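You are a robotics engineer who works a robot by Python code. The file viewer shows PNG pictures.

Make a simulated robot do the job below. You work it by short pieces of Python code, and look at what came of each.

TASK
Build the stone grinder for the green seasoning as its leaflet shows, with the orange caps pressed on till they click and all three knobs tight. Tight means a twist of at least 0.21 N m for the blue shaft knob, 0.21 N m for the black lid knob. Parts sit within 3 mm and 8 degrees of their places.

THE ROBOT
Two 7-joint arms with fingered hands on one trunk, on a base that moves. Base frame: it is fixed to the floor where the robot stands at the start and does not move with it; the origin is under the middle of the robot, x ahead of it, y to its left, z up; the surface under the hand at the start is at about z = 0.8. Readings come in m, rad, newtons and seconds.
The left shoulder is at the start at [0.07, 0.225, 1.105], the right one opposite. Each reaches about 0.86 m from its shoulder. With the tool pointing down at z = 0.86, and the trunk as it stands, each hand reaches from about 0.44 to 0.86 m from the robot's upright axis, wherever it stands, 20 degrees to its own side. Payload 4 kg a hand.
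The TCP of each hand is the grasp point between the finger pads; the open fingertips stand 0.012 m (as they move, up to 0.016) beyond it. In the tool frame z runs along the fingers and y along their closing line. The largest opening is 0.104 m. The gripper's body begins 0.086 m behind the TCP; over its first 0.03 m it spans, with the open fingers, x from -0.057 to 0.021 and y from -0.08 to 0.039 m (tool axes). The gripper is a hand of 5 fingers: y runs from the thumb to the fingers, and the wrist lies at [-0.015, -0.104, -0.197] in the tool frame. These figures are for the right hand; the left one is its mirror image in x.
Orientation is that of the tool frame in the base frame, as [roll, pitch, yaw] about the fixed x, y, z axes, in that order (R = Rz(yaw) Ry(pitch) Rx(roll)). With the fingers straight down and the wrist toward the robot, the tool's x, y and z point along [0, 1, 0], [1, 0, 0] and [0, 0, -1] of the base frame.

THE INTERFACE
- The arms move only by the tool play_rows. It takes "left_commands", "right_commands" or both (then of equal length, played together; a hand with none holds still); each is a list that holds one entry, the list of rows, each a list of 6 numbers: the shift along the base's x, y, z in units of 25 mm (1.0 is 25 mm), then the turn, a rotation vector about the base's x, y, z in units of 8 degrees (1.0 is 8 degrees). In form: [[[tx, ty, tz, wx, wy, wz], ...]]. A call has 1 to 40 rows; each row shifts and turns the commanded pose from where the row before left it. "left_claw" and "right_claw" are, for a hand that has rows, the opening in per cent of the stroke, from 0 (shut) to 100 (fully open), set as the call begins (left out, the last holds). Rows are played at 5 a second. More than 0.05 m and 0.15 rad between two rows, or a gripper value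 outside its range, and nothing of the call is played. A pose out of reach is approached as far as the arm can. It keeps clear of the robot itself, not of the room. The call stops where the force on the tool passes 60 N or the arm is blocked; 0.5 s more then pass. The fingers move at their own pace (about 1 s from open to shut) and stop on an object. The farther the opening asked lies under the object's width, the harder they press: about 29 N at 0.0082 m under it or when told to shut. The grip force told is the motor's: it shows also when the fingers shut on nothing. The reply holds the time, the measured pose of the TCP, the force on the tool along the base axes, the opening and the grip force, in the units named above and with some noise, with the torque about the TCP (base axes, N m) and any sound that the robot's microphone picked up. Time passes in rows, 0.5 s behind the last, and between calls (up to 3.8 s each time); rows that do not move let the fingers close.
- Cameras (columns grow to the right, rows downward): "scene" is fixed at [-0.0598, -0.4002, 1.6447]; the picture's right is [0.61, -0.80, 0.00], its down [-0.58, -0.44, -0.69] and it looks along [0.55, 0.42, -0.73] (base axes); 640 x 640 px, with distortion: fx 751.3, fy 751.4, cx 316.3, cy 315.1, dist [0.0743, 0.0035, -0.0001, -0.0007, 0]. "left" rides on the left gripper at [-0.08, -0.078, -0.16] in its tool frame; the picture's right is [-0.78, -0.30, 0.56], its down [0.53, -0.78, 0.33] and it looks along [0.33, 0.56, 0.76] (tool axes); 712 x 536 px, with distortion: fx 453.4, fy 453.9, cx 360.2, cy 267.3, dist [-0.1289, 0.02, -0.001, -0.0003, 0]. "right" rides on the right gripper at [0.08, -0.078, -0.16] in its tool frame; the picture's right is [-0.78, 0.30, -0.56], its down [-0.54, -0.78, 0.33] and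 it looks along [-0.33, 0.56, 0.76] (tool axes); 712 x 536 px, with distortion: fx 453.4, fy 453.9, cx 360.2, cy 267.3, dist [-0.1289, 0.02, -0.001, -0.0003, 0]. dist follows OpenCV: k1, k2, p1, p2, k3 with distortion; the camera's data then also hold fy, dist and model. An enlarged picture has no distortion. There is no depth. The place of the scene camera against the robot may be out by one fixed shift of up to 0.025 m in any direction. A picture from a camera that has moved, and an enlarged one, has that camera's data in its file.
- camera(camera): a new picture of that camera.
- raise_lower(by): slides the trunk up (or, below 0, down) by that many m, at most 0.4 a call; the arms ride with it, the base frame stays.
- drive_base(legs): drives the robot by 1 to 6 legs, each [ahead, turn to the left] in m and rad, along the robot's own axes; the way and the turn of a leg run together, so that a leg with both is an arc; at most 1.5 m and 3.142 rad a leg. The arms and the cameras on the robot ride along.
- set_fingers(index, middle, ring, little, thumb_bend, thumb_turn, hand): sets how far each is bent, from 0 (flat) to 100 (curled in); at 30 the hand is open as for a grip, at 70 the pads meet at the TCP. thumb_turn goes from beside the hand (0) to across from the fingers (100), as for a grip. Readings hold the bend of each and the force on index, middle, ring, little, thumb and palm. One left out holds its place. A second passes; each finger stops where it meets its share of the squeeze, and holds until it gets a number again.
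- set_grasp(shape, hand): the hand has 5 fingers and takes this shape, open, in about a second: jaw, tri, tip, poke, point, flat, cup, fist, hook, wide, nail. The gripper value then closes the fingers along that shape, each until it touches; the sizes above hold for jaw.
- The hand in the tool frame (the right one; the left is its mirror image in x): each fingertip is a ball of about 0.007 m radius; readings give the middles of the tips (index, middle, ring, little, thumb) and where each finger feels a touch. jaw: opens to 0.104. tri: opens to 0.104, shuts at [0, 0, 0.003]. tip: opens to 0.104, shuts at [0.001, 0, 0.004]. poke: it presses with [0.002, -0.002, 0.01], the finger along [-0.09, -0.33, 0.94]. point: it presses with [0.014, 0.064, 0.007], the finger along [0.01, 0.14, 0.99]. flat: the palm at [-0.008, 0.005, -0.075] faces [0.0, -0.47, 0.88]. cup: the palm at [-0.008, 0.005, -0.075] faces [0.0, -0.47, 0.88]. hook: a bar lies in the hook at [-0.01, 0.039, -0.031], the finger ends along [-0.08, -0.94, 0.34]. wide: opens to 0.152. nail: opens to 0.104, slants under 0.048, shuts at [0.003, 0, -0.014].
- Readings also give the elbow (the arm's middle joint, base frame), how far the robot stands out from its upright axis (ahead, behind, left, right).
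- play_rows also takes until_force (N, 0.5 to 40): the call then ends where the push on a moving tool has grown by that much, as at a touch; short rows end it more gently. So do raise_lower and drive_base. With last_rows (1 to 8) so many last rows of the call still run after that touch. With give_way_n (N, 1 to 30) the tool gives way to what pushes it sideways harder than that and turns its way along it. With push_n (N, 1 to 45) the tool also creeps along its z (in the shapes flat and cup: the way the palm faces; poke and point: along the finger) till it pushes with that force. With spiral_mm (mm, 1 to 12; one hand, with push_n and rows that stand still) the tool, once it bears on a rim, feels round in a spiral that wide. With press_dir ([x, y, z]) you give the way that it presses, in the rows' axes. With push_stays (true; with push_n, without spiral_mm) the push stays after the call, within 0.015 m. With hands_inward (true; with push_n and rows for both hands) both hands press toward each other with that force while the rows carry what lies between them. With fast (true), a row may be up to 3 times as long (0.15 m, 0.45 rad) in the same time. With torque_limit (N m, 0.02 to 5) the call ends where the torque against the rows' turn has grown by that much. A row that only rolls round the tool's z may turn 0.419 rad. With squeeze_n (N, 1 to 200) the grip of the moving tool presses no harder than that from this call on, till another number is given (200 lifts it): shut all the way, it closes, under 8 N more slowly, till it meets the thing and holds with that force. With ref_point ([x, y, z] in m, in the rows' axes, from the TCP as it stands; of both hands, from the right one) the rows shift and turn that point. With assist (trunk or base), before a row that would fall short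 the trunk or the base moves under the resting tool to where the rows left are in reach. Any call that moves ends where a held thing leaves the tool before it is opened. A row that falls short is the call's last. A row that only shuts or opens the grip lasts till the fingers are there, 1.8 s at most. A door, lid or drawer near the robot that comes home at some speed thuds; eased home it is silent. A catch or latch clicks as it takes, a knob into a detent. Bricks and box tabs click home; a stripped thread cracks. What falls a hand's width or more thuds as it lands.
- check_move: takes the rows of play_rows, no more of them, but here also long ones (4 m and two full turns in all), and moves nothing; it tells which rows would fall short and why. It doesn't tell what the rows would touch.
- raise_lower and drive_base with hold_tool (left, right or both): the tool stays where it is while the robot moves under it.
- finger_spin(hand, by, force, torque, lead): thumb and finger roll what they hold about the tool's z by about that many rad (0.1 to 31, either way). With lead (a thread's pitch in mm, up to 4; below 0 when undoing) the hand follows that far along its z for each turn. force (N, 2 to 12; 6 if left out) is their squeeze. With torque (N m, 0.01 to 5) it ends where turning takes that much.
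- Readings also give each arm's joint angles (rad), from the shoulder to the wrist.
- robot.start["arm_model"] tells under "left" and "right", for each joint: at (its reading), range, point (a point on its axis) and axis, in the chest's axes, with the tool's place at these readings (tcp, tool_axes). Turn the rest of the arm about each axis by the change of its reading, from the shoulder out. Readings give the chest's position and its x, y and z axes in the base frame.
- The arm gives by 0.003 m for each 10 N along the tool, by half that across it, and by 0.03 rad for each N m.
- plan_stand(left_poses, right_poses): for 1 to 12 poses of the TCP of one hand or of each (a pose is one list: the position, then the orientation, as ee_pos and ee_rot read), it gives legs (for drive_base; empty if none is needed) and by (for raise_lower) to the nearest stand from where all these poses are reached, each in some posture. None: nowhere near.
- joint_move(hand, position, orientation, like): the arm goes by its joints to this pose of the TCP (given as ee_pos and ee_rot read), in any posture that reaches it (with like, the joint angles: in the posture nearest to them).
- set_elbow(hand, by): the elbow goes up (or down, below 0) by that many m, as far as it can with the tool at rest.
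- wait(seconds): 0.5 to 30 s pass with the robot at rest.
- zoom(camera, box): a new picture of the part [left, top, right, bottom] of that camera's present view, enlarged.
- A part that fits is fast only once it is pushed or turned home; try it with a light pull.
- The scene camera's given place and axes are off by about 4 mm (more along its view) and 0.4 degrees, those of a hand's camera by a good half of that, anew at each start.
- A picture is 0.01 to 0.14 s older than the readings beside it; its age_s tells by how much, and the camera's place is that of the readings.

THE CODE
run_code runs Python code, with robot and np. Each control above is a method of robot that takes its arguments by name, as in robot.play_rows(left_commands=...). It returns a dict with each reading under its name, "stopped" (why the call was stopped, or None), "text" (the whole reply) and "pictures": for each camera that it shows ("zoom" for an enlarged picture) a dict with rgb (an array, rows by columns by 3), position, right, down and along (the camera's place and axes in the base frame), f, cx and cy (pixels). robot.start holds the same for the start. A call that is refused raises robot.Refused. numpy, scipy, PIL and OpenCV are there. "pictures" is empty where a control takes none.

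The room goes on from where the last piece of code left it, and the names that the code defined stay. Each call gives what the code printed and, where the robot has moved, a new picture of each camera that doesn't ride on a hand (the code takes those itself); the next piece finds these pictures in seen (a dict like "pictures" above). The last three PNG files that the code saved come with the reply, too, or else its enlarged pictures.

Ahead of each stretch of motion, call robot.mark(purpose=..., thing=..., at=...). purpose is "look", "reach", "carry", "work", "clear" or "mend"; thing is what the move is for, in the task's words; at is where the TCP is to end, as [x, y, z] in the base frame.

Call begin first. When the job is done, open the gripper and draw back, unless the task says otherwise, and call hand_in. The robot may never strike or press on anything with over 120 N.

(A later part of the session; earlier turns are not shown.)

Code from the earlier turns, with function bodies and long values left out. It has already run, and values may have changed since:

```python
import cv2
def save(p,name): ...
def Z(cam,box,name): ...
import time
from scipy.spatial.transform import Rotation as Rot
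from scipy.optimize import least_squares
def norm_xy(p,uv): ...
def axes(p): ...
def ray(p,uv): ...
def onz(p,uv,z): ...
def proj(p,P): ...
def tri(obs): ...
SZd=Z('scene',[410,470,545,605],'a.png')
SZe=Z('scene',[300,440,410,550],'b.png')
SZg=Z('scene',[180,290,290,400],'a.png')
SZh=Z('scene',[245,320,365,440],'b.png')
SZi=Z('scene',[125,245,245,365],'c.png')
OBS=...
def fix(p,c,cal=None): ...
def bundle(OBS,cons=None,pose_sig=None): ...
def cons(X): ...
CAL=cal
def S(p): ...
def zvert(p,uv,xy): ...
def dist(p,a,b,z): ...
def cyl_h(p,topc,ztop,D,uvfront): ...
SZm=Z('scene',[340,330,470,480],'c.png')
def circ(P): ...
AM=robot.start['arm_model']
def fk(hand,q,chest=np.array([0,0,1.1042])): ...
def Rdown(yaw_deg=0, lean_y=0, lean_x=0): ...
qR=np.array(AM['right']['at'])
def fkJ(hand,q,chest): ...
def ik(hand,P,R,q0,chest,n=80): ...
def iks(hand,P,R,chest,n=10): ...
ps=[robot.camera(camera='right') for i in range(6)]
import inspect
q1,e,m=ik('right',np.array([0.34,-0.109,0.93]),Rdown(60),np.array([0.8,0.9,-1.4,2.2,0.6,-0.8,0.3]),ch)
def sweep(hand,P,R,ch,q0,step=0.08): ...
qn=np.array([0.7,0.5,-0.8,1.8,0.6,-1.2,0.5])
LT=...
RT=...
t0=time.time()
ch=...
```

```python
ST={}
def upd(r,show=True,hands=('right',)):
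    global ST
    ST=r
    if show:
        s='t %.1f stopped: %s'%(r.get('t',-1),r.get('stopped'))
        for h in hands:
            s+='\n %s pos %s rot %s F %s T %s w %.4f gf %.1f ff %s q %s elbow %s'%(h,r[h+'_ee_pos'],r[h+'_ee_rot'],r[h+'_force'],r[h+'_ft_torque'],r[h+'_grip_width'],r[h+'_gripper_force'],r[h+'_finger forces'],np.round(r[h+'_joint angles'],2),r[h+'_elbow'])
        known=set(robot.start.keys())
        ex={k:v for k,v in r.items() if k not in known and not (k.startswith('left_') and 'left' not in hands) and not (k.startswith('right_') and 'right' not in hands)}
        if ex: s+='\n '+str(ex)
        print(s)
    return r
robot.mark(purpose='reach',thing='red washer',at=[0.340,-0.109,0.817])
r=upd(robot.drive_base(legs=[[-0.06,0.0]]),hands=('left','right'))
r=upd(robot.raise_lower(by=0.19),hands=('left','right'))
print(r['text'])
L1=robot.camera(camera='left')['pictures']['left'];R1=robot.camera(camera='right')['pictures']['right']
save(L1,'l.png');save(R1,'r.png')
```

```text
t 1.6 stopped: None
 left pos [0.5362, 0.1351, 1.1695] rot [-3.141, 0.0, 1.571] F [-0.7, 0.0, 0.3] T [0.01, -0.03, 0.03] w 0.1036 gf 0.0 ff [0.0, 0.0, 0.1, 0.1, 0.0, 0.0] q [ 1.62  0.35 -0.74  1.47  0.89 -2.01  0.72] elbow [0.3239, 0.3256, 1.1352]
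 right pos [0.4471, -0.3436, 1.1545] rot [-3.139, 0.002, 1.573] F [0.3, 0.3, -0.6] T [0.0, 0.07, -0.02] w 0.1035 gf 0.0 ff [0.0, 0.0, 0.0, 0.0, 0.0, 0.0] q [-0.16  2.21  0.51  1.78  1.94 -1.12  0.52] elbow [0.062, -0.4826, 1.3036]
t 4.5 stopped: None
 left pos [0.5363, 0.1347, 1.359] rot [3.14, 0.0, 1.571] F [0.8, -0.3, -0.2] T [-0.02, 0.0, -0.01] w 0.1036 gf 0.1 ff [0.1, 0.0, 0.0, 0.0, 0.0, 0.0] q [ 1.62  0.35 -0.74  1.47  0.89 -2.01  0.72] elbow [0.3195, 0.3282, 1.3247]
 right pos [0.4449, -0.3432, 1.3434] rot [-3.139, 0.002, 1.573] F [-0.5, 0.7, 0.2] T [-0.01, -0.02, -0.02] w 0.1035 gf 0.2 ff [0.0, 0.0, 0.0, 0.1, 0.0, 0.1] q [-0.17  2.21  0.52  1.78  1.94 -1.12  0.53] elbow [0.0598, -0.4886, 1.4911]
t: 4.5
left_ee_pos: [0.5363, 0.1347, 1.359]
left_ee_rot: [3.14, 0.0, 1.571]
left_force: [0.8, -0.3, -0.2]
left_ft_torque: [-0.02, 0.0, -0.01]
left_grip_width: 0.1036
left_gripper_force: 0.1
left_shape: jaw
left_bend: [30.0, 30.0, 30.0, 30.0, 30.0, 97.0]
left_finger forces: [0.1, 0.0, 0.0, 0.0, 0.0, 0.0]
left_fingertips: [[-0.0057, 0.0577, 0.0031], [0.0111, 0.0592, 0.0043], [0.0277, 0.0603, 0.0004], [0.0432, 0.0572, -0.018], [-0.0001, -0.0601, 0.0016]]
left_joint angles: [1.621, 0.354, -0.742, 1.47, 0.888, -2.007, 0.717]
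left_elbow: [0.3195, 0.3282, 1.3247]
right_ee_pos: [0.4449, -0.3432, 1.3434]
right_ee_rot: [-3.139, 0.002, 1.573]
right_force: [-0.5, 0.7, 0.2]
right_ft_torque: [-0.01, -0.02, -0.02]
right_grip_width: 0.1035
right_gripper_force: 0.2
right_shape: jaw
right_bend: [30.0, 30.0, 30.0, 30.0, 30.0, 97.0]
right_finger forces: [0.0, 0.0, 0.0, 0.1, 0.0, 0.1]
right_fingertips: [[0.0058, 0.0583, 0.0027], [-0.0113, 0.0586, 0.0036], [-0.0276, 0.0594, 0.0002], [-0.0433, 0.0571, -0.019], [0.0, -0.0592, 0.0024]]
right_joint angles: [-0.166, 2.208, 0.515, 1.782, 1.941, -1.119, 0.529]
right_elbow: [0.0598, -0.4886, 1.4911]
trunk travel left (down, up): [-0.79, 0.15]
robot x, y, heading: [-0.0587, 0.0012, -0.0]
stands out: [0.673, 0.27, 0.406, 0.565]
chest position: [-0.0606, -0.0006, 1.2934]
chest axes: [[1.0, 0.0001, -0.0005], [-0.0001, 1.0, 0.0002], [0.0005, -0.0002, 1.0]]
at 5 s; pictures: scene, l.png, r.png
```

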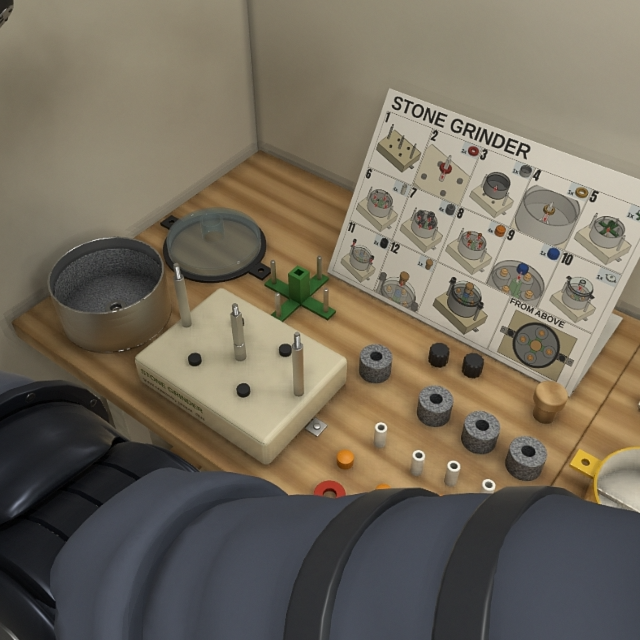

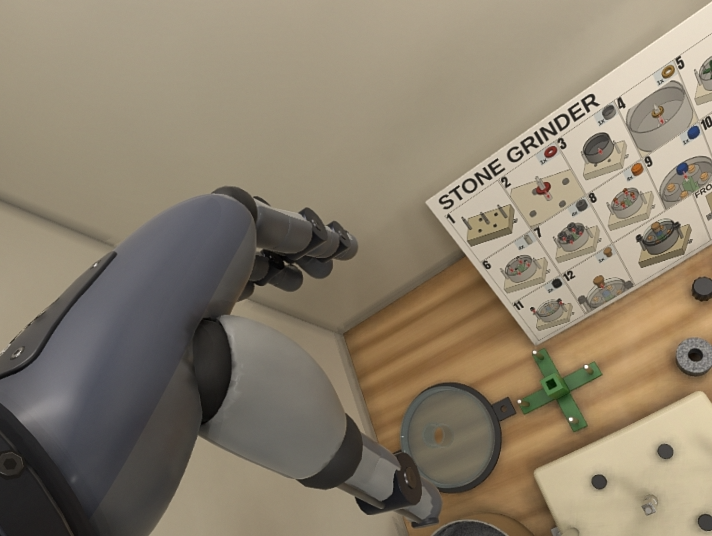

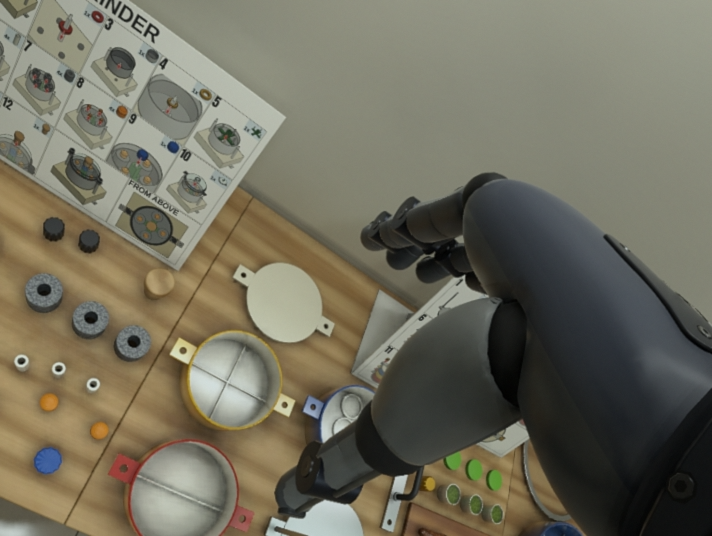

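```python
print({k:v for k,v in R1.items() if k in('position','right','along')},{k:v for k,v in L1.items() if k in('position','right','along')})
LZ3=Z('left',[480,330,620,440],'a.png')
LZ4=Z('left',[545,410,712,536],'b.png')
RZ4=Z('right',[0,205,200,400],'c.png')
print(LZ3['position'],LZ4['position'],RZ4['position'])
```

```text
{'position': array([ 0.3662, -0.2623,  1.5045]), 'right': array([ 0.2966, -0.7771,  0.555 ]), 'along': array([ 0.5552, -0.3326, -0.7623])} {'position': array([0.46  , 0.0539, 1.5188]), 'right': array([-0.2968, -0.7763, -0.5561]), 'along': array([ 0.554 ,  0.3344, -0.7624])}
[0.46   0.0539 1.5188] [0.46   0.0539 1.5188] [ 0.3662 -0.2623  1.5045]
at 5 s; pictures: a.png, b.png, c.png
```

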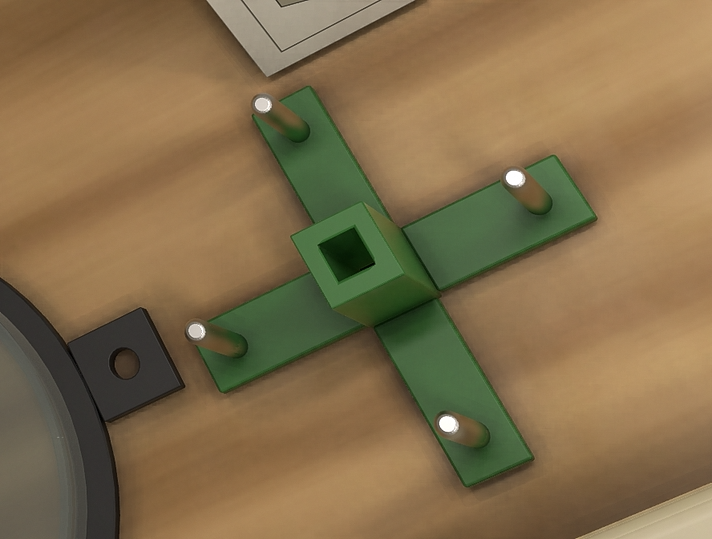

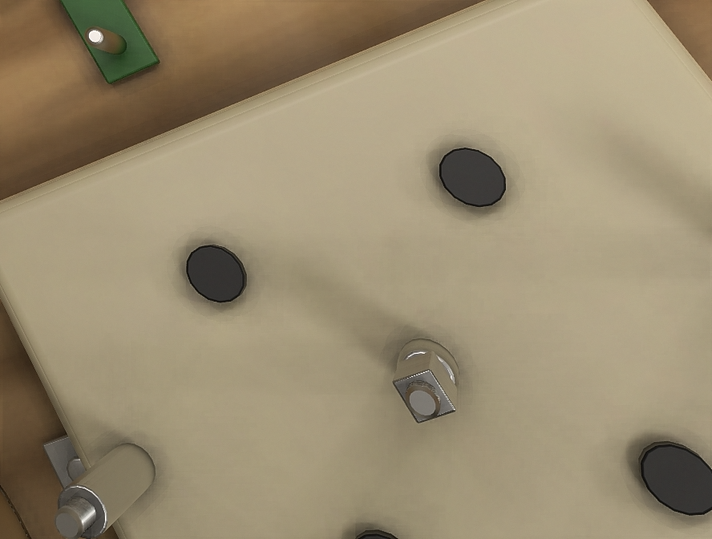

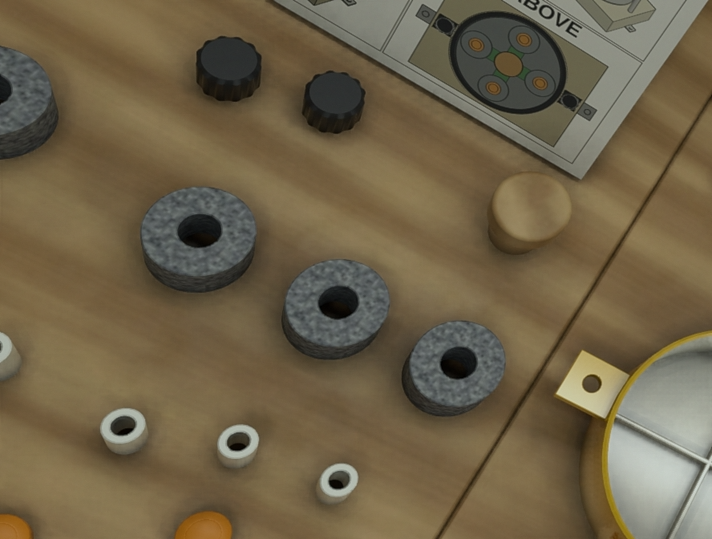

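```python
LZ5=Z('left',[572,270,712,380],'a.png')
RZ5=Z('right',[0,345,190,490],'b.png')
SZn=Z('scene',[35,225,185,375],'c.png')
```

```text
at 5 s; pictures: a.png, b.png, c.png
```

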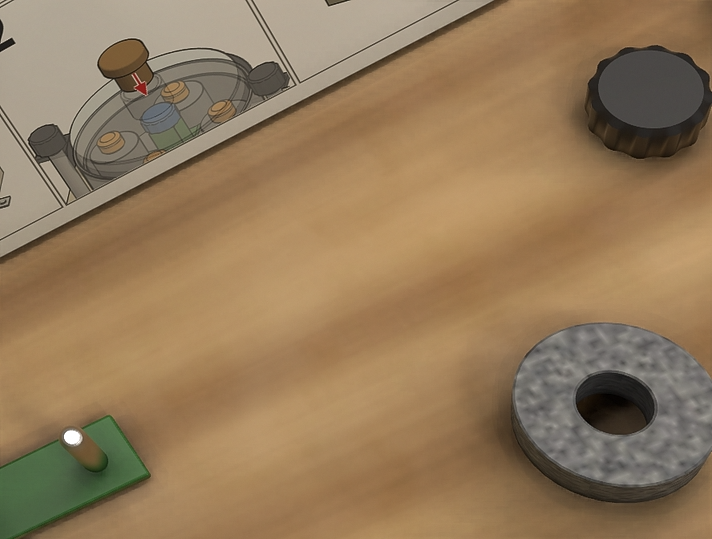

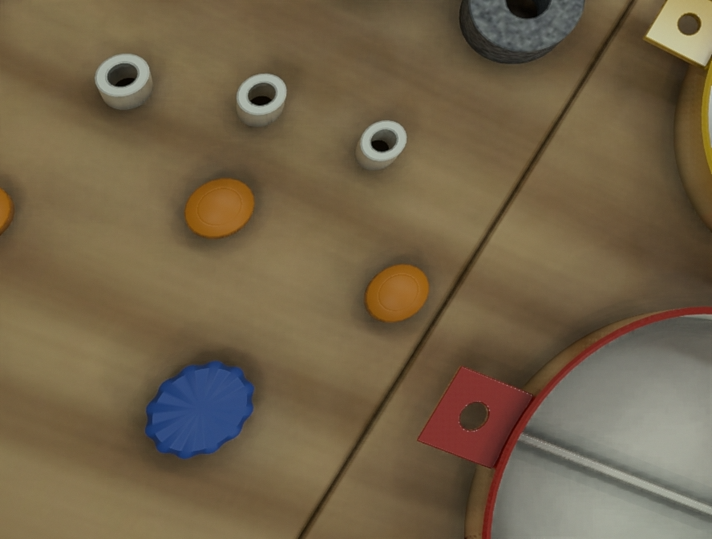

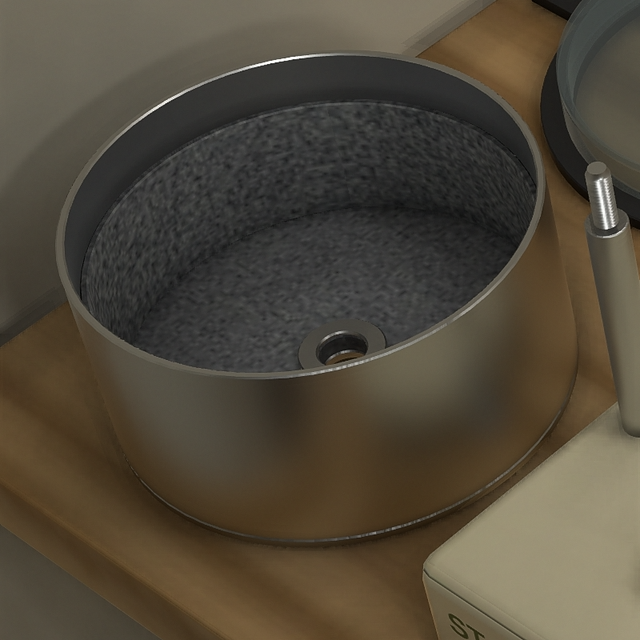

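```python
def add(p,c,**kw):
    for k,uv in kw.items(): OBS.setdefault(k.replace('P','+').replace('M','-') if k.startswith(('pin','h','pad')) else k,[]).append((p,uv,c))
add(LZ3,'L',pinPx=(263,104),pinMy=(514,178),pinPy=(196,331),pinMx=(448,424),lidear=(124,363),hPP=(291,236),hPM=(364,203),hMM=(406,273),hMP=(333,307))
add(LZ4,'L',shaft=(422,401),postL=(68,522),padPM=(472,177),padMM=(681,478))
add(SZg,'S',shaft=(318,85),padMM=(367,571));add(SZh,'S',padPM=(214,152));add(SZi,'S',postL=(270,104))
add(RZ4,'R',k1=(229,62),k2=(334,95),st2=(199,230),st3=(338,301),st4=(458,362),year=(592,383),sl2=(123,424),sl3=(238,440),sl4=(338,478))
add(LZ5,'L',k1=(651,89),st1=(615,402));add(SZm,'S',st1=(196,112),sl2=(378,535))
add(RZ5,'R',sl2=(123,74),sl3=(262,93),sl4=(384,139),rear=(474,415),blue=(202,408));add(SZd,'S',blue=(157,410))
from scipy.sparse import lil_matrix
STN={}
def skey(p): return tuple(np.round(p['position'],4))
def fix2(p,c,cal=None,stn=None):
    x=(cal or CAL)[c].copy(); d=(STN if stn is None else stn).get(skey(p))
    if d is not None and c!='S': x=x+d
    return fix(p,c,{c:x})
def bundle(OBS,groups=(),zfix={}):
    keys=[k for k in OBS if len({skey(p) for p,_,_ in OBS[k]})>1]
    X0=np.array([tri([(fix2(p,c),uv) for p,uv,c in OBS[k]])[0] for k in keys])
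    sk=sorted({skey(p) for k in keys for p,_,c in OBS[k] if c!='S'})
    sig={'S':np.array([.015]*3+[.005]*3),'L':np.array([.0015,.0015,.002]+[.003]*3),'R':np.array([.0015,.0015,.002]+[.003]*3)}
    ss=np.array([.0008]*3+[.0015]*3); n0=18+6*len(sk)
    pics={}
    for i,k in enumerate(keys):
        for p,uv,c in OBS[k]:
            e=pics.setdefault(id(p),[p,c,[],[]]); e[2].append(i); e[3].append(uv)
    def unpack(x): return {'S':x[:6],'L':x[6:12],'R':x[12:18]},dict(zip(sk,x[18:n0].reshape(-1,6))),x[n0:].reshape(-1,3)
    ix={k:i for i,k in enumerate(keys)}
    def res(x):
        cal,stn,X=unpack(x); r=[cal[c]/sig[c] for c in cal]+[stn[k]/ss for k in sk]
        for p,c,ii,uv in pics.values(): r.append(((proj(fix2(p,c,cal,stn),X[ii])-np.array(uv))/1.2).ravel())
        for g in groups:
            z=np.array([X[ix[k],2] for k in g if k in ix]); r.append((z-z.mean())/0.0002)
        for k,(z,sg) in zfix.items(): r.append([(X[ix[k],2]-z)/sg])
        return np.concatenate(r)
    x0=np.concatenate([CAL['S'],CAL['L'],CAL['R']]+[STN.get(k,np.zeros(6)) for k in sk]+[X0.ravel()])
    s=least_squares(res,x0,x_scale=0.01,loss='soft_l1',max_nfev=40)
    cal,stn,X=unpack(s.x); sd=np.sqrt(np.diag(np.linalg.pinv(s.jac.T@s.jac)))
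    for p,c,ii,uv in pics.values():
        e=proj(fix2(p,c,cal,stn),X[ii])-np.array(uv)
        for i,ee in zip(ii,e):
            if np.linalg.norm(ee)>3: print('  resid',keys[i],c,skey(p),ee.round(1))
    return cal,stn,dict(zip(keys,X)),dict(zip(keys,sd[n0:].reshape(-1,3))),s.cost,sd[:18]
GROUPS=[['pin+x','pin-y','pin+y','pin-x'],['h++','h+-','h--','h-+'],['k1','k2'],['st1','st2','st3','st4'],['sl1','sl2','sl3','sl4'],['pad+-','pad--','pad++','pad-+'],['postL','postR']]
CAL,STN,X,SD,cost,sdc=bundle(OBS,GROUPS)
print(CAL,cost,sdc,STN)
for k in X: print(k,X[k],SD[k])
```

```text
resid h-+ L (np.float64(0.5198), np.float64(0.0548), np.float64(1.3279)) [-2.3 -3.4]
  resid g1 S (np.float64(-0.0598), np.float64(-0.4002), np.float64(1.6447)) [5.8 0.1]
  resid g3 S (np.float64(-0.0598), np.float64(-0.4002), np.float64(1.6447)) [3.2 0.2]
{'S': array([-0.0013, -0.0058,  0.0059,  0.0073, -0.0036,  0.0023]), 'L': array([-0.0011, -0.0005, -0.0009,  0.0012, -0.0013, -0.0018]), 'R': array([-0.0004,  0.001 ,  0.0013, -0.0013,  0.0048, -0.0011])} 35.13404656073022 [0.0029 0.0045 0.0036 0.0038 0.0029 0.0026 0.0018 0.0015 0.0018 0.0028 0.0028 0.0026 0.0014 0.0017 0.002  0.0027 0.0034 0.0025] {(np.float64(0.3662), np.float64(-0.2623), np.float64(1.5045)): array([ 0.0004, -0.0002,  0.    ,  0.0004,  0.0009,  0.0005]), (np.float64(0.4274), np.float64(-0.2629), np.float64(1.3162)): array([-0.0006,  0.0004,  0.0002, -0.0008, -0.0001, -0.0009]), (np.float64(0.46), np.float64(0.0539), np.float64(1.5188)): array([-0.0001, -0.0001,  0.0005,  0.0006, -0.0007,  0.0004]), (np.float64(0.5198), np.float64(0.0548), np.float64(1.3279)): array([-0.0001, -0.    , -0.0008, -0.0003,  0.0004, -0.0009])}
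pin+x [0.6447 0.138  0.8587] [0.0025 0.0025 0.0036]
pin-y [0.5931 0.0862 0.8587] [0.0023 0.0023 0.0036]
pin+y [0.5932 0.1896 0.8587] [0.0023 0.0027 0.0036]
pin-x [0.5416 0.1379 0.8587] [0.0022 0.0025 0.0036]
lidear [0.6033 0.2256 0.8115] [0.0025 0.0029 0.004 ]
h++ [0.6048 0.1491 0.8641] [0.0023 0.0025 0.0036]
h+- [0.6041 0.1257 0.8642] [0.0023 0.0024 0.0036]
h-- [0.5813 0.1259 0.8642] [0.0022 0.0024 0.0036]
h-+ [0.581  0.1487 0.8642] [0.0023 0.0025 0.0036]
k1 [ 0.6154 -0.1013  0.8322] [0.0023 0.002  0.0038]
k2 [ 0.6277 -0.1497  0.8322] [0.0024 0.002  0.0038]
st2 [ 0.5303 -0.1453  0.8392] [0.0021 0.002  0.0038]
st3 [ 0.5296 -0.2146  0.8392] [0.0021 0.002  0.0038]
st4 [ 0.5295 -0.279   0.8392] [0.0022 0.0022 0.0038]
year [ 0.5483 -0.3421  0.852 ] [0.0023 0.0023 0.0039]
sl3 [ 0.4528 -0.2167  0.8408] [0.0021 0.002  0.0038]
sl4 [ 0.4555 -0.2631  0.8408] [0.0021 0.0021 0.0038]
rear [ 0.3794 -0.3473  0.8522] [0.0021 0.0023 0.0039]
g1 [ 0.7543 -0.1107  0.9691] [0.0027 0.002  0.0031]
a4 [ 0.7693 -0.151   0.9878] [0.0027 0.002  0.003 ]
a9 [ 0.7258 -0.1505  0.9122] [0.0026 0.002  0.0034]
t8 [ 0.7205 -0.0981  0.9055] [0.0026 0.002  0.0034]
t3 [ 0.7636 -0.0955  0.9801] [0.0027 0.002  0.0031]
g2 [ 0.7571 -0.0309  0.9665] [0.0028 0.002  0.0032]
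g3 [ 0.7564 -0.1895  0.966 ] [0.0055 0.0022 0.0053]
g4 [ 0.7114 -0.0315  0.8925] [0.0032 0.0024 0.0041]
shaft [0.4145 0.0978 0.9631] [0.0019 0.0022 0.0033]
postL [0.4145 0.1992 0.976 ] [0.002  0.0026 0.0033]
pad+- [0.4575 0.0543 0.8696] [0.002  0.0022 0.0037]
pad-- [0.3706 0.0542 0.8697] [0.002  0.0022 0.0037]
sl2 [ 0.4395 -0.1743  0.8408] [0.0021 0.002  0.0038]
st1 [ 0.5435 -0.0397  0.8392] [0.0022 0.0021 0.0038]
blue [ 0.351  -0.2635  0.8251] [0.0022 0.0022 0.0042]
at 5 s; pictures: none, as the robot has not moved
```

```python
def S(p): return fix2(p,'S')
def rpy(R): return Rot.from_matrix(R).as_euler('xyz').tolist()
def Rof(r,h): return Rot.from_euler('xyz',r[h+'_ee_rot']).as_matrix()
CH=np.array([-0.06,0,1.294])
red=onz(S(SZe),(172,318),0.815);print(red)
P=np.array([red[0],red[1],0.90])
s=sweep('right',P,Rdown(50),CH,qn); q1,m,el=max(s,key=lambda x:x[1]-0.3*abs(x[0][0]-0.6)); print(q1,m,el)
q0=np.array(ST['right_joint angles'])
for t in np.linspace(0,1,7):
    p,r_,pts=fk('right',q0+(q1-q0)*t,CH);print(p,r_[:,2],pts[3])
r=upd(robot.set_grasp(shape='tip',hand='right')); print(r['right_fingertips'],r['right_bend'])
Rt=robot.camera(camera='right')['pictures']['right'];save(Rt,'r.png')
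```

```text
[ 0.3402 -0.1095  0.815 ]
[ 0.6     0.9048 -1.1608  2.1542  0.6933 -0.923   0.3307] 0.3590382769805536 [ 0.1398 -0.4731  1.1185]
[ 0.4445 -0.3428  1.3446] [-0.0001 -0.0006 -1.    ] [ 0.0607 -0.4843  1.4927]
[ 0.4299 -0.4342  1.2586] [-0.034  -0.0147 -0.9993] [ 0.0345 -0.5243  1.4321]
[ 0.4101 -0.465   1.1521] [-0.0965 -0.0103 -0.9953] [ 0.0239 -0.5483  1.3613]
[ 0.3953 -0.4341  1.0471] [-0.1504 -0.0056 -0.9886] [ 0.0308 -0.5548  1.2874]
[ 0.385  -0.3519  0.964 ] [-0.1636 -0.0124 -0.9865] [ 0.0547 -0.5435  1.2181]
[ 0.3705 -0.2365  0.9145] [-0.1142 -0.0204 -0.9932] [ 0.0927 -0.5156  1.1601]
[ 0.3402 -0.1095  0.9   ] [ 0. -0. -1.] [ 0.1398 -0.4731  1.1185]
t 5.4 stopped: None
 right pos [0.4451, -0.3427, 1.3457] rot [-3.141, 0.002, 1.573] F [0.1, -0.8, 0.4] T [0.03, -0.02, -0.02] w 0.0983 gf 0.0 ff [0.0, 0.0, 0.0, 0.0, 0.0, 0.0] q [-0.16  2.21  0.52  1.78  1.94 -1.12  0.53] elbow [0.0603, -0.4884, 1.4927]
[[-0.0004, 0.058, 0.0021], [-0.0086, -0.0035, -0.0428], [-0.0253, -0.0076, -0.0499], [-0.0375, -0.009, -0.056], [0.0, -0.0592, 0.0024]] [31.0, 90.0, 92.0, 92.0, 30.0, 97.0]
at 5 s; pictures: scene, r.png
```

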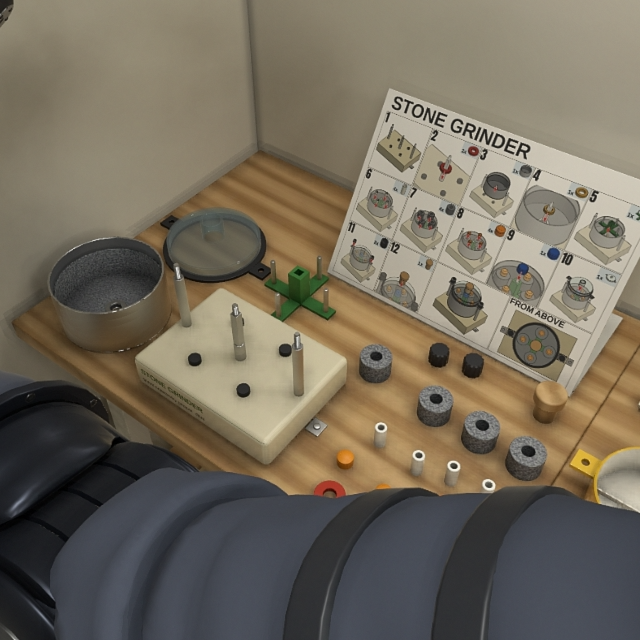

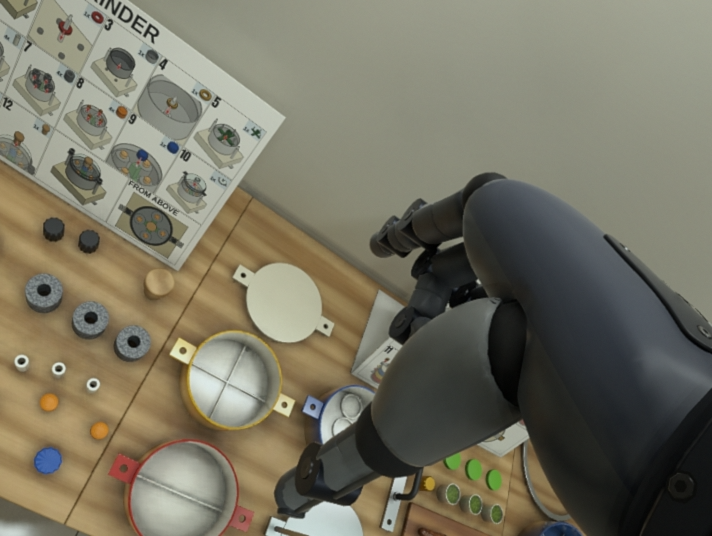

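```python
print(Rt['position'],Rt['right'],Rt['along'],R1['position'],R1['right'],R1['along'])
r=upd(robot.set_grasp(shape='tri',hand='right')); print(r['right_fingertips'],r['right_bend'])
r=upd(robot.joint_move(hand='right',position=P.tolist(),orientation=rpy(Rdown(50)),like=q1.tolist()))
R2=robot.camera(camera='right')['pictures']['right'];save(R2,'r.png')
print(R2['position'],r['chest position'])
```

```text
[ 0.365  -0.2631  1.5053] [ 0.2972 -0.7755  0.5571] [ 0.5557 -0.3339 -0.7613] [ 0.3662 -0.2623  1.5045] [ 0.2966 -0.7771  0.555 ] [ 0.5552 -0.3326 -0.7623]
t 6.3 stopped: None
 right pos [0.4454, -0.3427, 1.3456] rot [-3.141, 0.002, 1.573] F [0.4, 0.3, -0.7] T [0.0, 0.03, 0.0] w 0.0981 gf 0.1 ff [0.1, 0.0, 0.1, 0.1, 0.0, 0.0] q [-0.17  2.21  0.52  1.78  1.94 -1.12  0.53] elbow [0.0603, -0.4884, 1.4927]
[[0.0083, 0.0592, 0.0027], [-0.0095, 0.0518, 0.0044], [-0.0246, -0.0072, -0.0547], [-0.0358, -0.009, -0.0619], [-0.0002, -0.0597, 0.0017]] [31.0, 36.0, 95.0, 96.0, 30.0, 97.0]
t 9.7 stopped: None
 right pos [0.3404, -0.1096, 0.8998] rot [-3.139, 0.004, 2.447] F [0.1, 0.2, -0.4] T [-0.01, -0.03, -0.01] w 0.1020 gf 0.0 ff [0.0, 0.0, 0.1, 0.1, 0.0, 0.1] q [ 0.58  0.9  -1.14  2.15  0.69 -0.94  0.32] elbow [0.1374, -0.47, 1.1157]
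[ 0.2273 -0.1169  1.0587] [-0.0608, -0.0003, 1.2934]
at 10 s; pictures: scene, r.png
```

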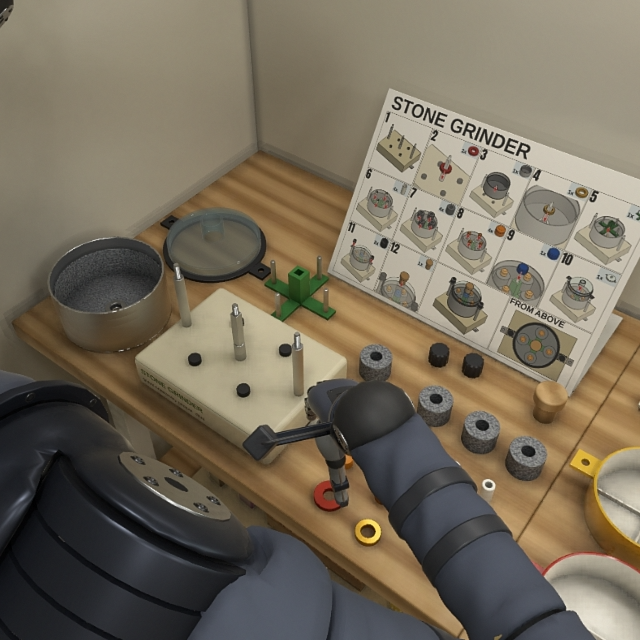

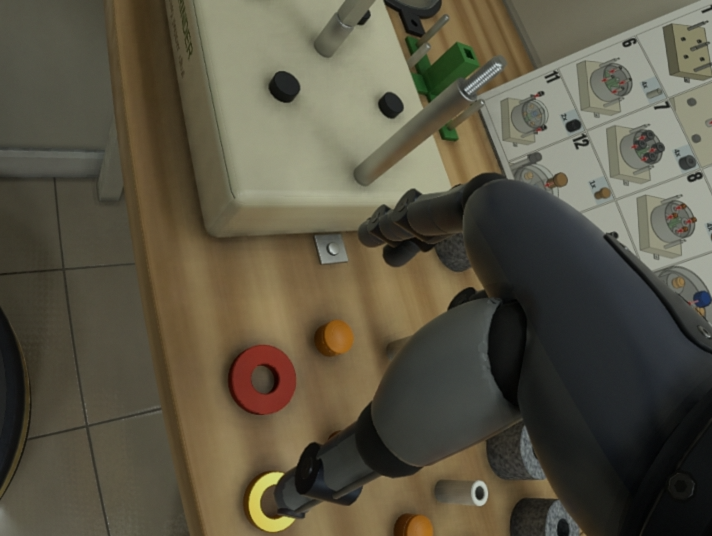

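```python
RZ6=Z('right',[205,300,375,428],'a.png')
RZ7=Z('right',[350,0,520,128],'b.png')
RZ8=Z('right',[230,60,450,280],'c.png')
```

```text
at 10 s; pictures: a.png, b.png, c.png
```

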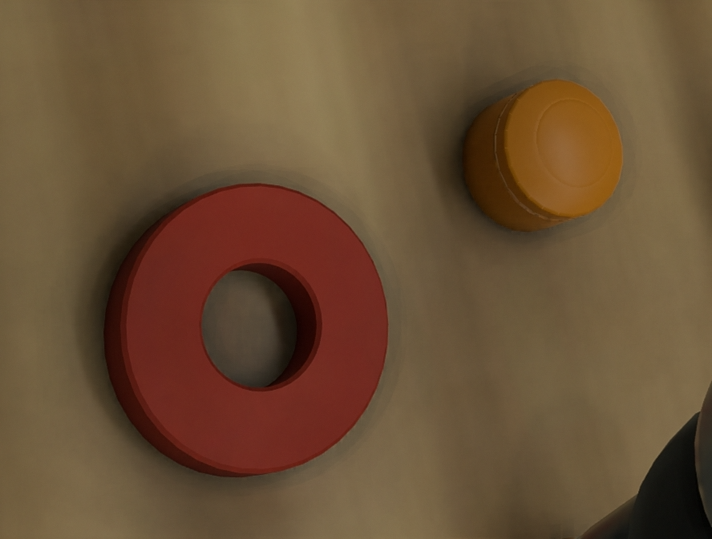

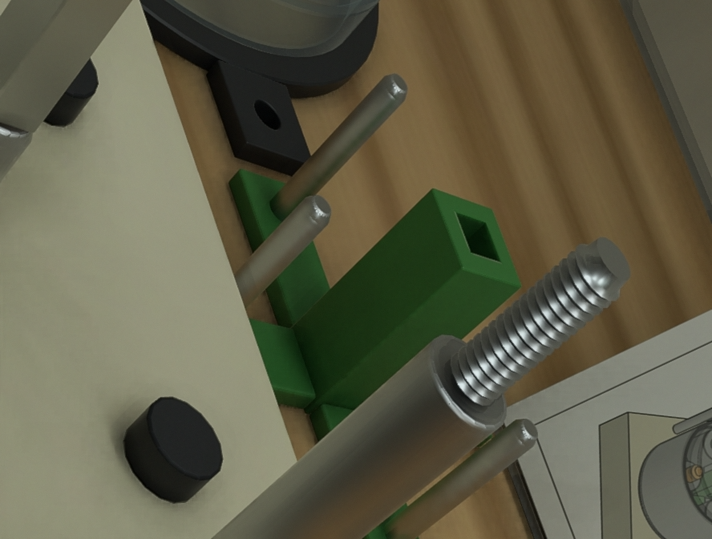

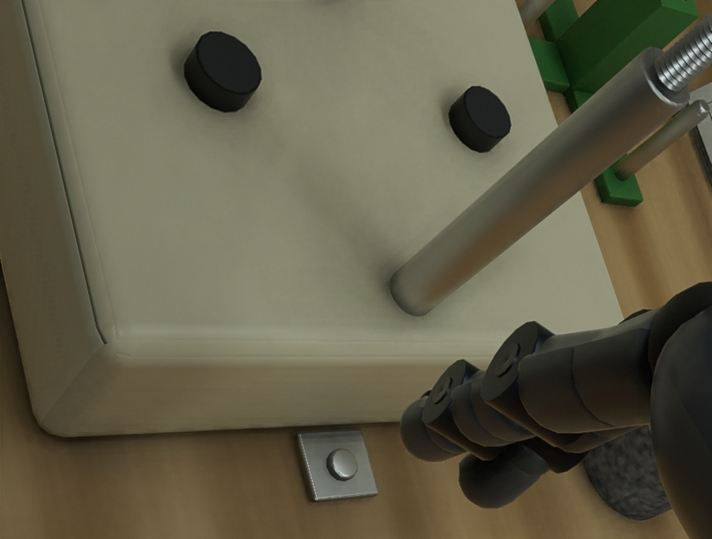

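```python
add(RZ6,'R',red=(260,325),cap1=(570,142));add(SZe,'S',red=(172,317),cap1=(263,92))
add(RZ7,'R',pinPy=(397,86),pinMx=(321,208),pinMy=(529,432),lidear=(267,114),hMP=(433,189),hPP=(489,207),hPM=(519,285),hMM=(461,267),postR=(612,261),padPM=(185,438))
add(SZh,'S',postR=(277,72),tab=(383,563))
add(RZ8,'R',padMM=(229,62),tab=(344,464))
CAL,STN,X,SD,cost,sdc=bundle(OBS,GROUPS)
print(CAL,cost,sdc)
for k in X: print(k,X[k],SD[k])
def Rc(p): return fix2(p,'R')
def Lc(p): return fix2(p,'L')
a=Rc(RZ6);z=X['red'][2]
print('red out',circ([onz(a,u,z) for u in [(255,185),(340,222),(387,320),(350,425),(245,473),(160,430),(127,330),(165,222)]]))
print('red in',circ([onz(a,u,z) for u in [(255,259),(321,325),(258,390),(201,325)]]))
for zz in (0.804,0.806,0.808):print(zz,circ([onz(a,u,zz) for u in [(105,330),(121,408),(170,460),(116,270),(150,225)]]))
```

```text
resid h-+ L (np.float64(0.5198), np.float64(0.0548), np.float64(1.3279)) [-2.3 -3.5]
  resid g1 S (np.float64(-0.0598), np.float64(-0.4002), np.float64(1.6447)) [6.1 0. ]
  resid g3 S (np.float64(-0.0598), np.float64(-0.4002), np.float64(1.6447)) [3.3 0.2]
{'S': array([-0.0016, -0.0013,  0.0023,  0.0089, -0.0028,  0.0005]), 'L': array([-0.0008, -0.0002, -0.0004,  0.0011, -0.0008, -0.0032]), 'R': array([ 0.0009,  0.0021,  0.0026, -0.001 ,  0.005 , -0.0015])} 45.144153039093794 [0.0023 0.0029 0.0023 0.0025 0.0024 0.0021 0.0016 0.0014 0.0018 0.0025 0.0026 0.0026 0.0013 0.0017 0.0019 0.0023 0.0024 0.0021]
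pin+x [0.6458 0.1381 0.8546] [0.0021 0.0022 0.0025]
pin-y [0.594  0.0858 0.8545] [0.0019 0.002  0.0025]
pin+y [0.5938 0.1899 0.8545] [0.002  0.0023 0.0025]
pin-x [0.542  0.1377 0.8545] [0.0019 0.0021 0.0025]
lidear [0.6036 0.2257 0.8082] [0.0022 0.0025 0.0027]
h++ [0.6052 0.1495 0.8602] [0.002  0.0022 0.0025]
h+- [0.6047 0.1258 0.8603] [0.002  0.0021 0.0025]
h-- [0.5817 0.1259 0.8603] [0.0019 0.0021 0.0025]
h-+ [0.5816 0.1488 0.8603] [0.002  0.0022 0.0025]
k1 [ 0.6165 -0.1027  0.8281] [0.002  0.0018 0.0027]
k2 [ 0.6289 -0.1513  0.8282] [0.002  0.0018 0.0027]
st2 [ 0.5309 -0.1469  0.8349] [0.0018 0.0017 0.0026]
st3 [ 0.5303 -0.2167  0.8349] [0.0018 0.0016 0.0026]
st4 [ 0.5303 -0.2816  0.8349] [0.0017 0.0016 0.0026]
year [ 0.5492 -0.345   0.8478] [0.0019 0.0016 0.0029]
sl3 [ 0.453  -0.2189  0.8363] [0.0016 0.0016 0.0027]
sl4 [ 0.4558 -0.2656  0.8363] [0.0017 0.0016 0.0027]
rear [ 0.3792 -0.3504  0.8477] [0.0016 0.0016 0.0029]
g1 [ 0.7562 -0.112   0.966 ] [0.0023 0.0018 0.0024]
a4 [ 0.7713 -0.1525  0.9849] [0.0023 0.0018 0.0023]
a9 [ 0.7275 -0.1521  0.9089] [0.0022 0.0018 0.0025]
t8 [ 0.7222 -0.0994  0.902 ] [0.0022 0.0018 0.0025]
t3 [ 0.7656 -0.0966  0.9771] [0.0023 0.0018 0.0023]
g2 [ 0.7589 -0.0316  0.9635] [0.0023 0.0019 0.0024]
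g3 [ 0.7585 -0.1911  0.9627] [0.0051 0.0021 0.0045]
g4 [ 0.7131 -0.0323  0.8888] [0.0028 0.0022 0.0033]
shaft [0.414  0.0977 0.959 ] [0.0016 0.0019 0.0022]
postL [0.4139 0.1997 0.972 ] [0.0017 0.0021 0.0021]
pad+- [0.4575 0.0538 0.8651] [0.0017 0.0019 0.0024]
pad-- [0.3699 0.0536 0.8652] [0.0016 0.0019 0.0024]
sl2 [ 0.4396 -0.1763  0.8363] [0.0016 0.0016 0.0027]
st1 [ 0.544  -0.0407  0.835 ] [0.0018 0.0019 0.0026]
blue [ 0.3507 -0.2661  0.8203] [0.0016 0.0016 0.0031]
red [ 0.3401 -0.1109  0.8098] [0.0017 0.0015 0.003 ]
cap1 [ 0.3935 -0.096   0.8177] [0.0019 0.0016 0.0029]
postR [ 0.414  -0.0043  0.972 ] [0.0016 0.0017 0.0021]
tab [ 0.4135 -0.0348  0.8083] [0.0024 0.002  0.0038]
red out (array([ 0.3401, -0.1109]), np.float64(0.01959744572848349), np.float64(0.0005108732575707896))
red in (array([ 0.3405, -0.1108]), np.float64(0.009001775345606897), np.float64(3.6836872921650055e-05))
0.804 (array([ 0.3402, -0.1108]), np.float64(0.0203037984819258), np.float64(0.00020690790043663768))
0.806 (array([ 0.3393, -0.1109]), np.float64(0.020143169007728223), np.float64(0.00020527098962787316))
0.808 (array([ 0.3384, -0.111 ]), np.float64(0.019982539533540563), np.float64(0.00020363407881780066))
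at 10 s; pictures: none, as the robot has not moved
```

```python
from scipy.spatial.transform import Slerp
CMD={'right':[P.copy(),Rdown(50)],'left':[np.array([0.5361,0.1355,1.360]),Rdown(0)]}
def path_rows(p0,R0,wps,v=0.035,w=0.11,rad=0.03,n=None,vend=None):
    # wps: list of (pos, R or None); rounded corners, smooth speed
    Ps=[np.array(p0,float)];Rs=[R0]
    for p,R in wps: Ps.append(np.array(p,float)); Rs.append(Rs[-1] if R is None else R)
    L=[max(np.linalg.norm(Ps[i+1]-Ps[i]),Rot.from_matrix(Rs[i+1]@Rs[i].T).magnitude()*v/w,1e-6) for i in range(len(wps))]
    s=np.r_[0,np.cumsum(L)]; sl=Slerp(s,Rot.from_matrix(Rs)); Ps=np.array(Ps)
    lin=lambda u:np.array([np.interp(u,s,Ps[:,k]) for k in range(3)])
    def pos(u):
        for i in range(1,len(s)-1):
            b=min(rad,L[i-1]/2,L[i]/2)
            if abs(u-s[i])<b:
                t=(u-s[i]+b)/(2*b); return (1-t)**2*lin(s[i]-b)+2*t*(1-t)*Ps[i]+t*t*lin(s[i]+b)
        return lin(u)
    def prof(n):
        k=np.arange(n); return np.minimum(1,np.minimum((k+0.8)/2.5,(n-k-0.4)/3.0))
    if n is None:
        n=1
        while prof(n).sum()*v<s[-1] and n<40: n+=1
    u=np.r_[0,np.cumsum(prof(n))]; u=np.clip(u/u[-1]*s[-1],0,s[-1]); rows=[]
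    for a,b in zip(u[:-1],u[1:]):
        rows.append(np.r_[(pos(b)-pos(a))/0.025,(sl(b)*sl(a).inv()).as_rotvec()/np.radians(8)].tolist())
    return rows,Ps[-1],Rs[-1]
def sync(h,r=None):
    r=r or ST; CMD[h]=[np.array(r[h+'_ee_pos'],float),Rof(r,h)]
def go(h,wps,claw=None,v=0.035,w=0.11,rad=0.03,n=None,hold=0,check=False,show=True,**kw):
    rows,p,R=path_rows(*CMD[h],wps,v,w,rad,n); rows+=[[0.]*6]*hold
    a={h+'_commands':[rows]}
    if check: return robot.check_move(**a)['text']
    if claw is not None: a[h+'_claw']=float(claw)
    r=upd(robot.play_rows(**a,**kw),show,(h,))
    if r['stopped']: CMD[h]=[np.array(r[h+'_ee_pos'],float),R if Rot.from_matrix(R@Rof(r,h).T).magnitude()<0.03 else Rof(r,h)]
    else: CMD[h]=[p,R]
    return r
def rel(h,d,n=1,rot=(0,0,0),claw=None,hold=0,show=True,**kw):
    rows=[np.r_[np.array(d)/n/0.025,np.array(rot)/n/8].tolist()]*n+[[0.]*6]*hold
    a={h+'_commands':[rows]}
    if claw is not None: a[h+'_claw']=float(claw)
    r=upd(robot.play_rows(**a,**kw),show,(h,))
    Rn=Rot.from_rotvec(np.radians(rot)).as_matrix()@CMD[h][1]
    if r['stopped'] or 'push_n' in kw or 'give_way_n' in kw: CMD[h]=[np.array(r[h+'_ee_pos'],float),Rn if not np.any(rot) else Rof(r,h)]
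    else: CMD[h]=[CMD[h][0]+np.array(d),Rn]
    return r
def cam(c,name=None):
    p=robot.camera(camera=c)['pictures'][c]
    if name: save(p,name)
    return p
Rg=Rdown(62)
Pg=np.array([0.3402,-0.1109,0])+Rg@np.array([0.0005,0,0])
r=go('right',[(Pg+[0,0,0.835],Rg)],claw=54,v=0.025)
print(r['right_fingertips'])
R3=cam('right','r.png');RZ9=Z('right',[240,260,440,440],'a.png')
```

```text
t 11.1 stopped: None
 right pos [0.3403, -0.1117, 0.836] rot [-3.139, 0.0, 2.652] F [0.0, 0.0, -0.4] T [-0.03, 0.01, -0.02] w 0.0490 gf 0.1 ff [0.0, 0.1, 0.0, 0.0, 0.0, 0.1] q [ 0.6   0.86 -1.25  1.94  0.86 -0.73 -0.04] elbow [0.1434, -0.4626, 1.1099]
 {"right joints allow a turn about the tool's z of": [2.443, -3.491]}
[[0.0077, 0.0301, 0.004], [-0.0084, 0.0321, 0.0025], [-0.0256, -0.0071, -0.0565], [-0.0362, -0.0075, -0.0634], [0.0005, -0.0285, 0.0024]]
at 11 s; pictures: scene, r.png, a.png
```

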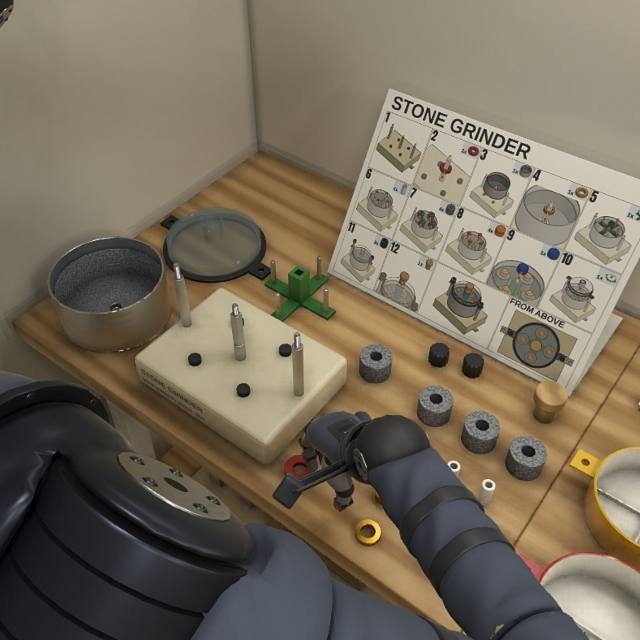

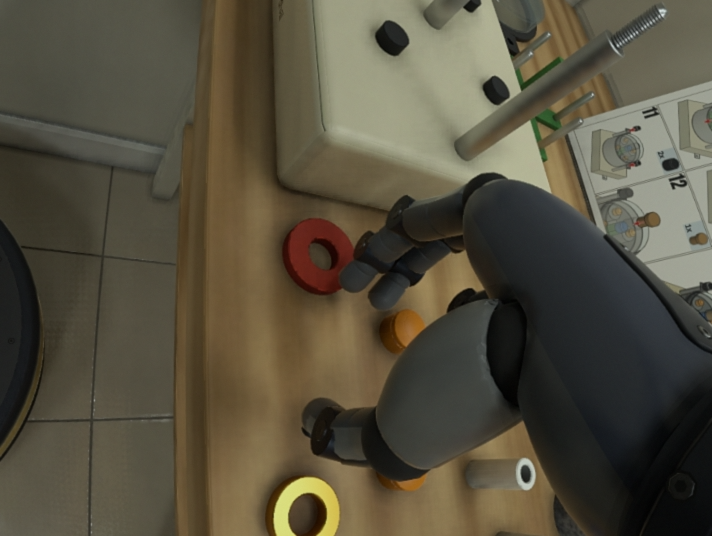

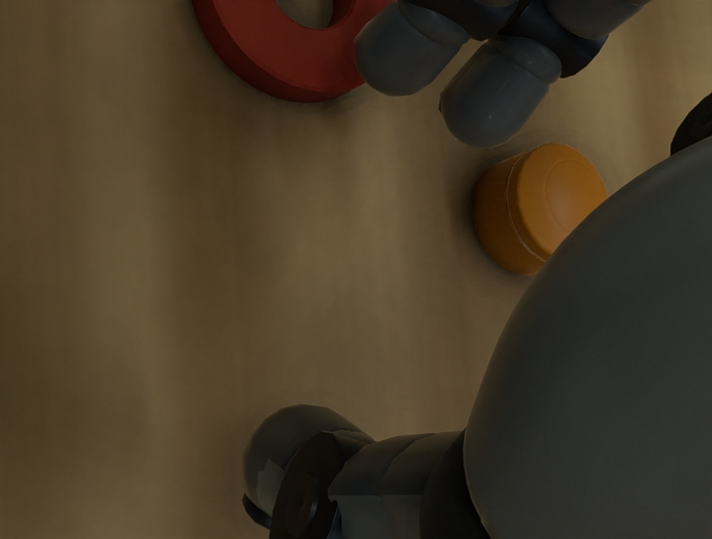

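```python
print(ST['text'])
a=Rc(R3)
for k in ('cap1','postR','pad--','pad+-','red','pin+y','pin-x'): print(k,proj(a,X[k]))
print(onz(a,(323,254),0.81),onz(a,(305,517),0.81),onz(S(SZe),(394,528),0.81))
RZ10=Z('right',[255,190,415,310],'a.png')
SZo=Z('scene',[250,420,400,570],'b.png')
RZ11=Z('right',[490,0,700,158],'c.png')
```

```text
t: 11.1
left_ee_pos: [0.5342, 0.1361, 1.3595]
left_ee_rot: [3.14, 0.0, 1.571]
left_force: [0.5, 0.0, -0.5]
left_ft_torque: [0.01, -0.02, 0.01]
left_grip_width: 0.1036
left_gripper_force: 0.0
left_shape: jaw
left_bend: [30.0, 30.0, 30.0, 30.0, 30.0, 97.0]
left_finger forces: [0.1, 0.0, 0.0, 0.1, 0.1, 0.1]
left_fingertips: [[-0.0057, 0.0577, 0.0031], [0.0111, 0.0592, 0.0043], [0.0277, 0.0603, 0.0004], [0.0432, 0.0572, -0.018], [-0.0001, -0.0601, 0.0016]]
left_joint angles: [1.621, 0.354, -0.74, 1.471, 0.888, -2.011, 0.717]
left_elbow: [0.3236, 0.3276, 1.3236]
right_ee_pos: [0.3403, -0.1117, 0.836]
right_ee_rot: [-3.139, 0.0, 2.652]
right_force: [0.0, 0.0, -0.4]
right_ft_torque: [-0.03, 0.01, -0.02]
right_grip_width: 0.049
right_gripper_force: 0.1
right_shape: tri
right_bend: [52.0, 51.0, 96.0, 97.0, 52.0, 100.0]
right_finger forces: [0.0, 0.1, 0.0, 0.0, 0.0, 0.1]
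right_fingertips: [[0.0077, 0.0301, 0.004], [-0.0084, 0.0321, 0.0025], [-0.0256, -0.0071, -0.0565], [-0.0362, -0.0075, -0.0634], [0.0005, -0.0285, 0.0024]]
right_joint angles: [0.595, 0.862, -1.255, 1.943, 0.862, -0.728, -0.042]
right_elbow: [0.1434, -0.4626, 1.1099]
right joints allow a turn about the tool's z of: [2.443, -3.491]
trunk travel left (down, up): [-0.79, 0.15]
robot x, y, heading: [-0.0587, 0.0012, -0.0]
stands out: [0.671, 0.27, 0.406, 0.536]
chest position: [-0.061, -0.0004, 1.2935]
chest axes: [[1.0, 0.0001, -0.0001], [-0.0001, 1.0, 0.0], [0.0001, 0.0, 1.0]]
cap1 [[414.0188 326.2005]]
postR [[666.1009   7.2959]]
pad-- [[397.4407  31.9642]]
pad+- [[501.1826  85.9324]]
red [[320.2699 357.669 ]]
pin+y [[549.4602  32.4754]]
pin-x [[531.9101  51.1987]]
[ 0.3461 -0.0585  0.81  ] [ 0.3264 -0.1777  0.81  ] [ 0.3282 -0.177   0.81  ]
at 11 s; pictures: a.png, b.png, c.png
```

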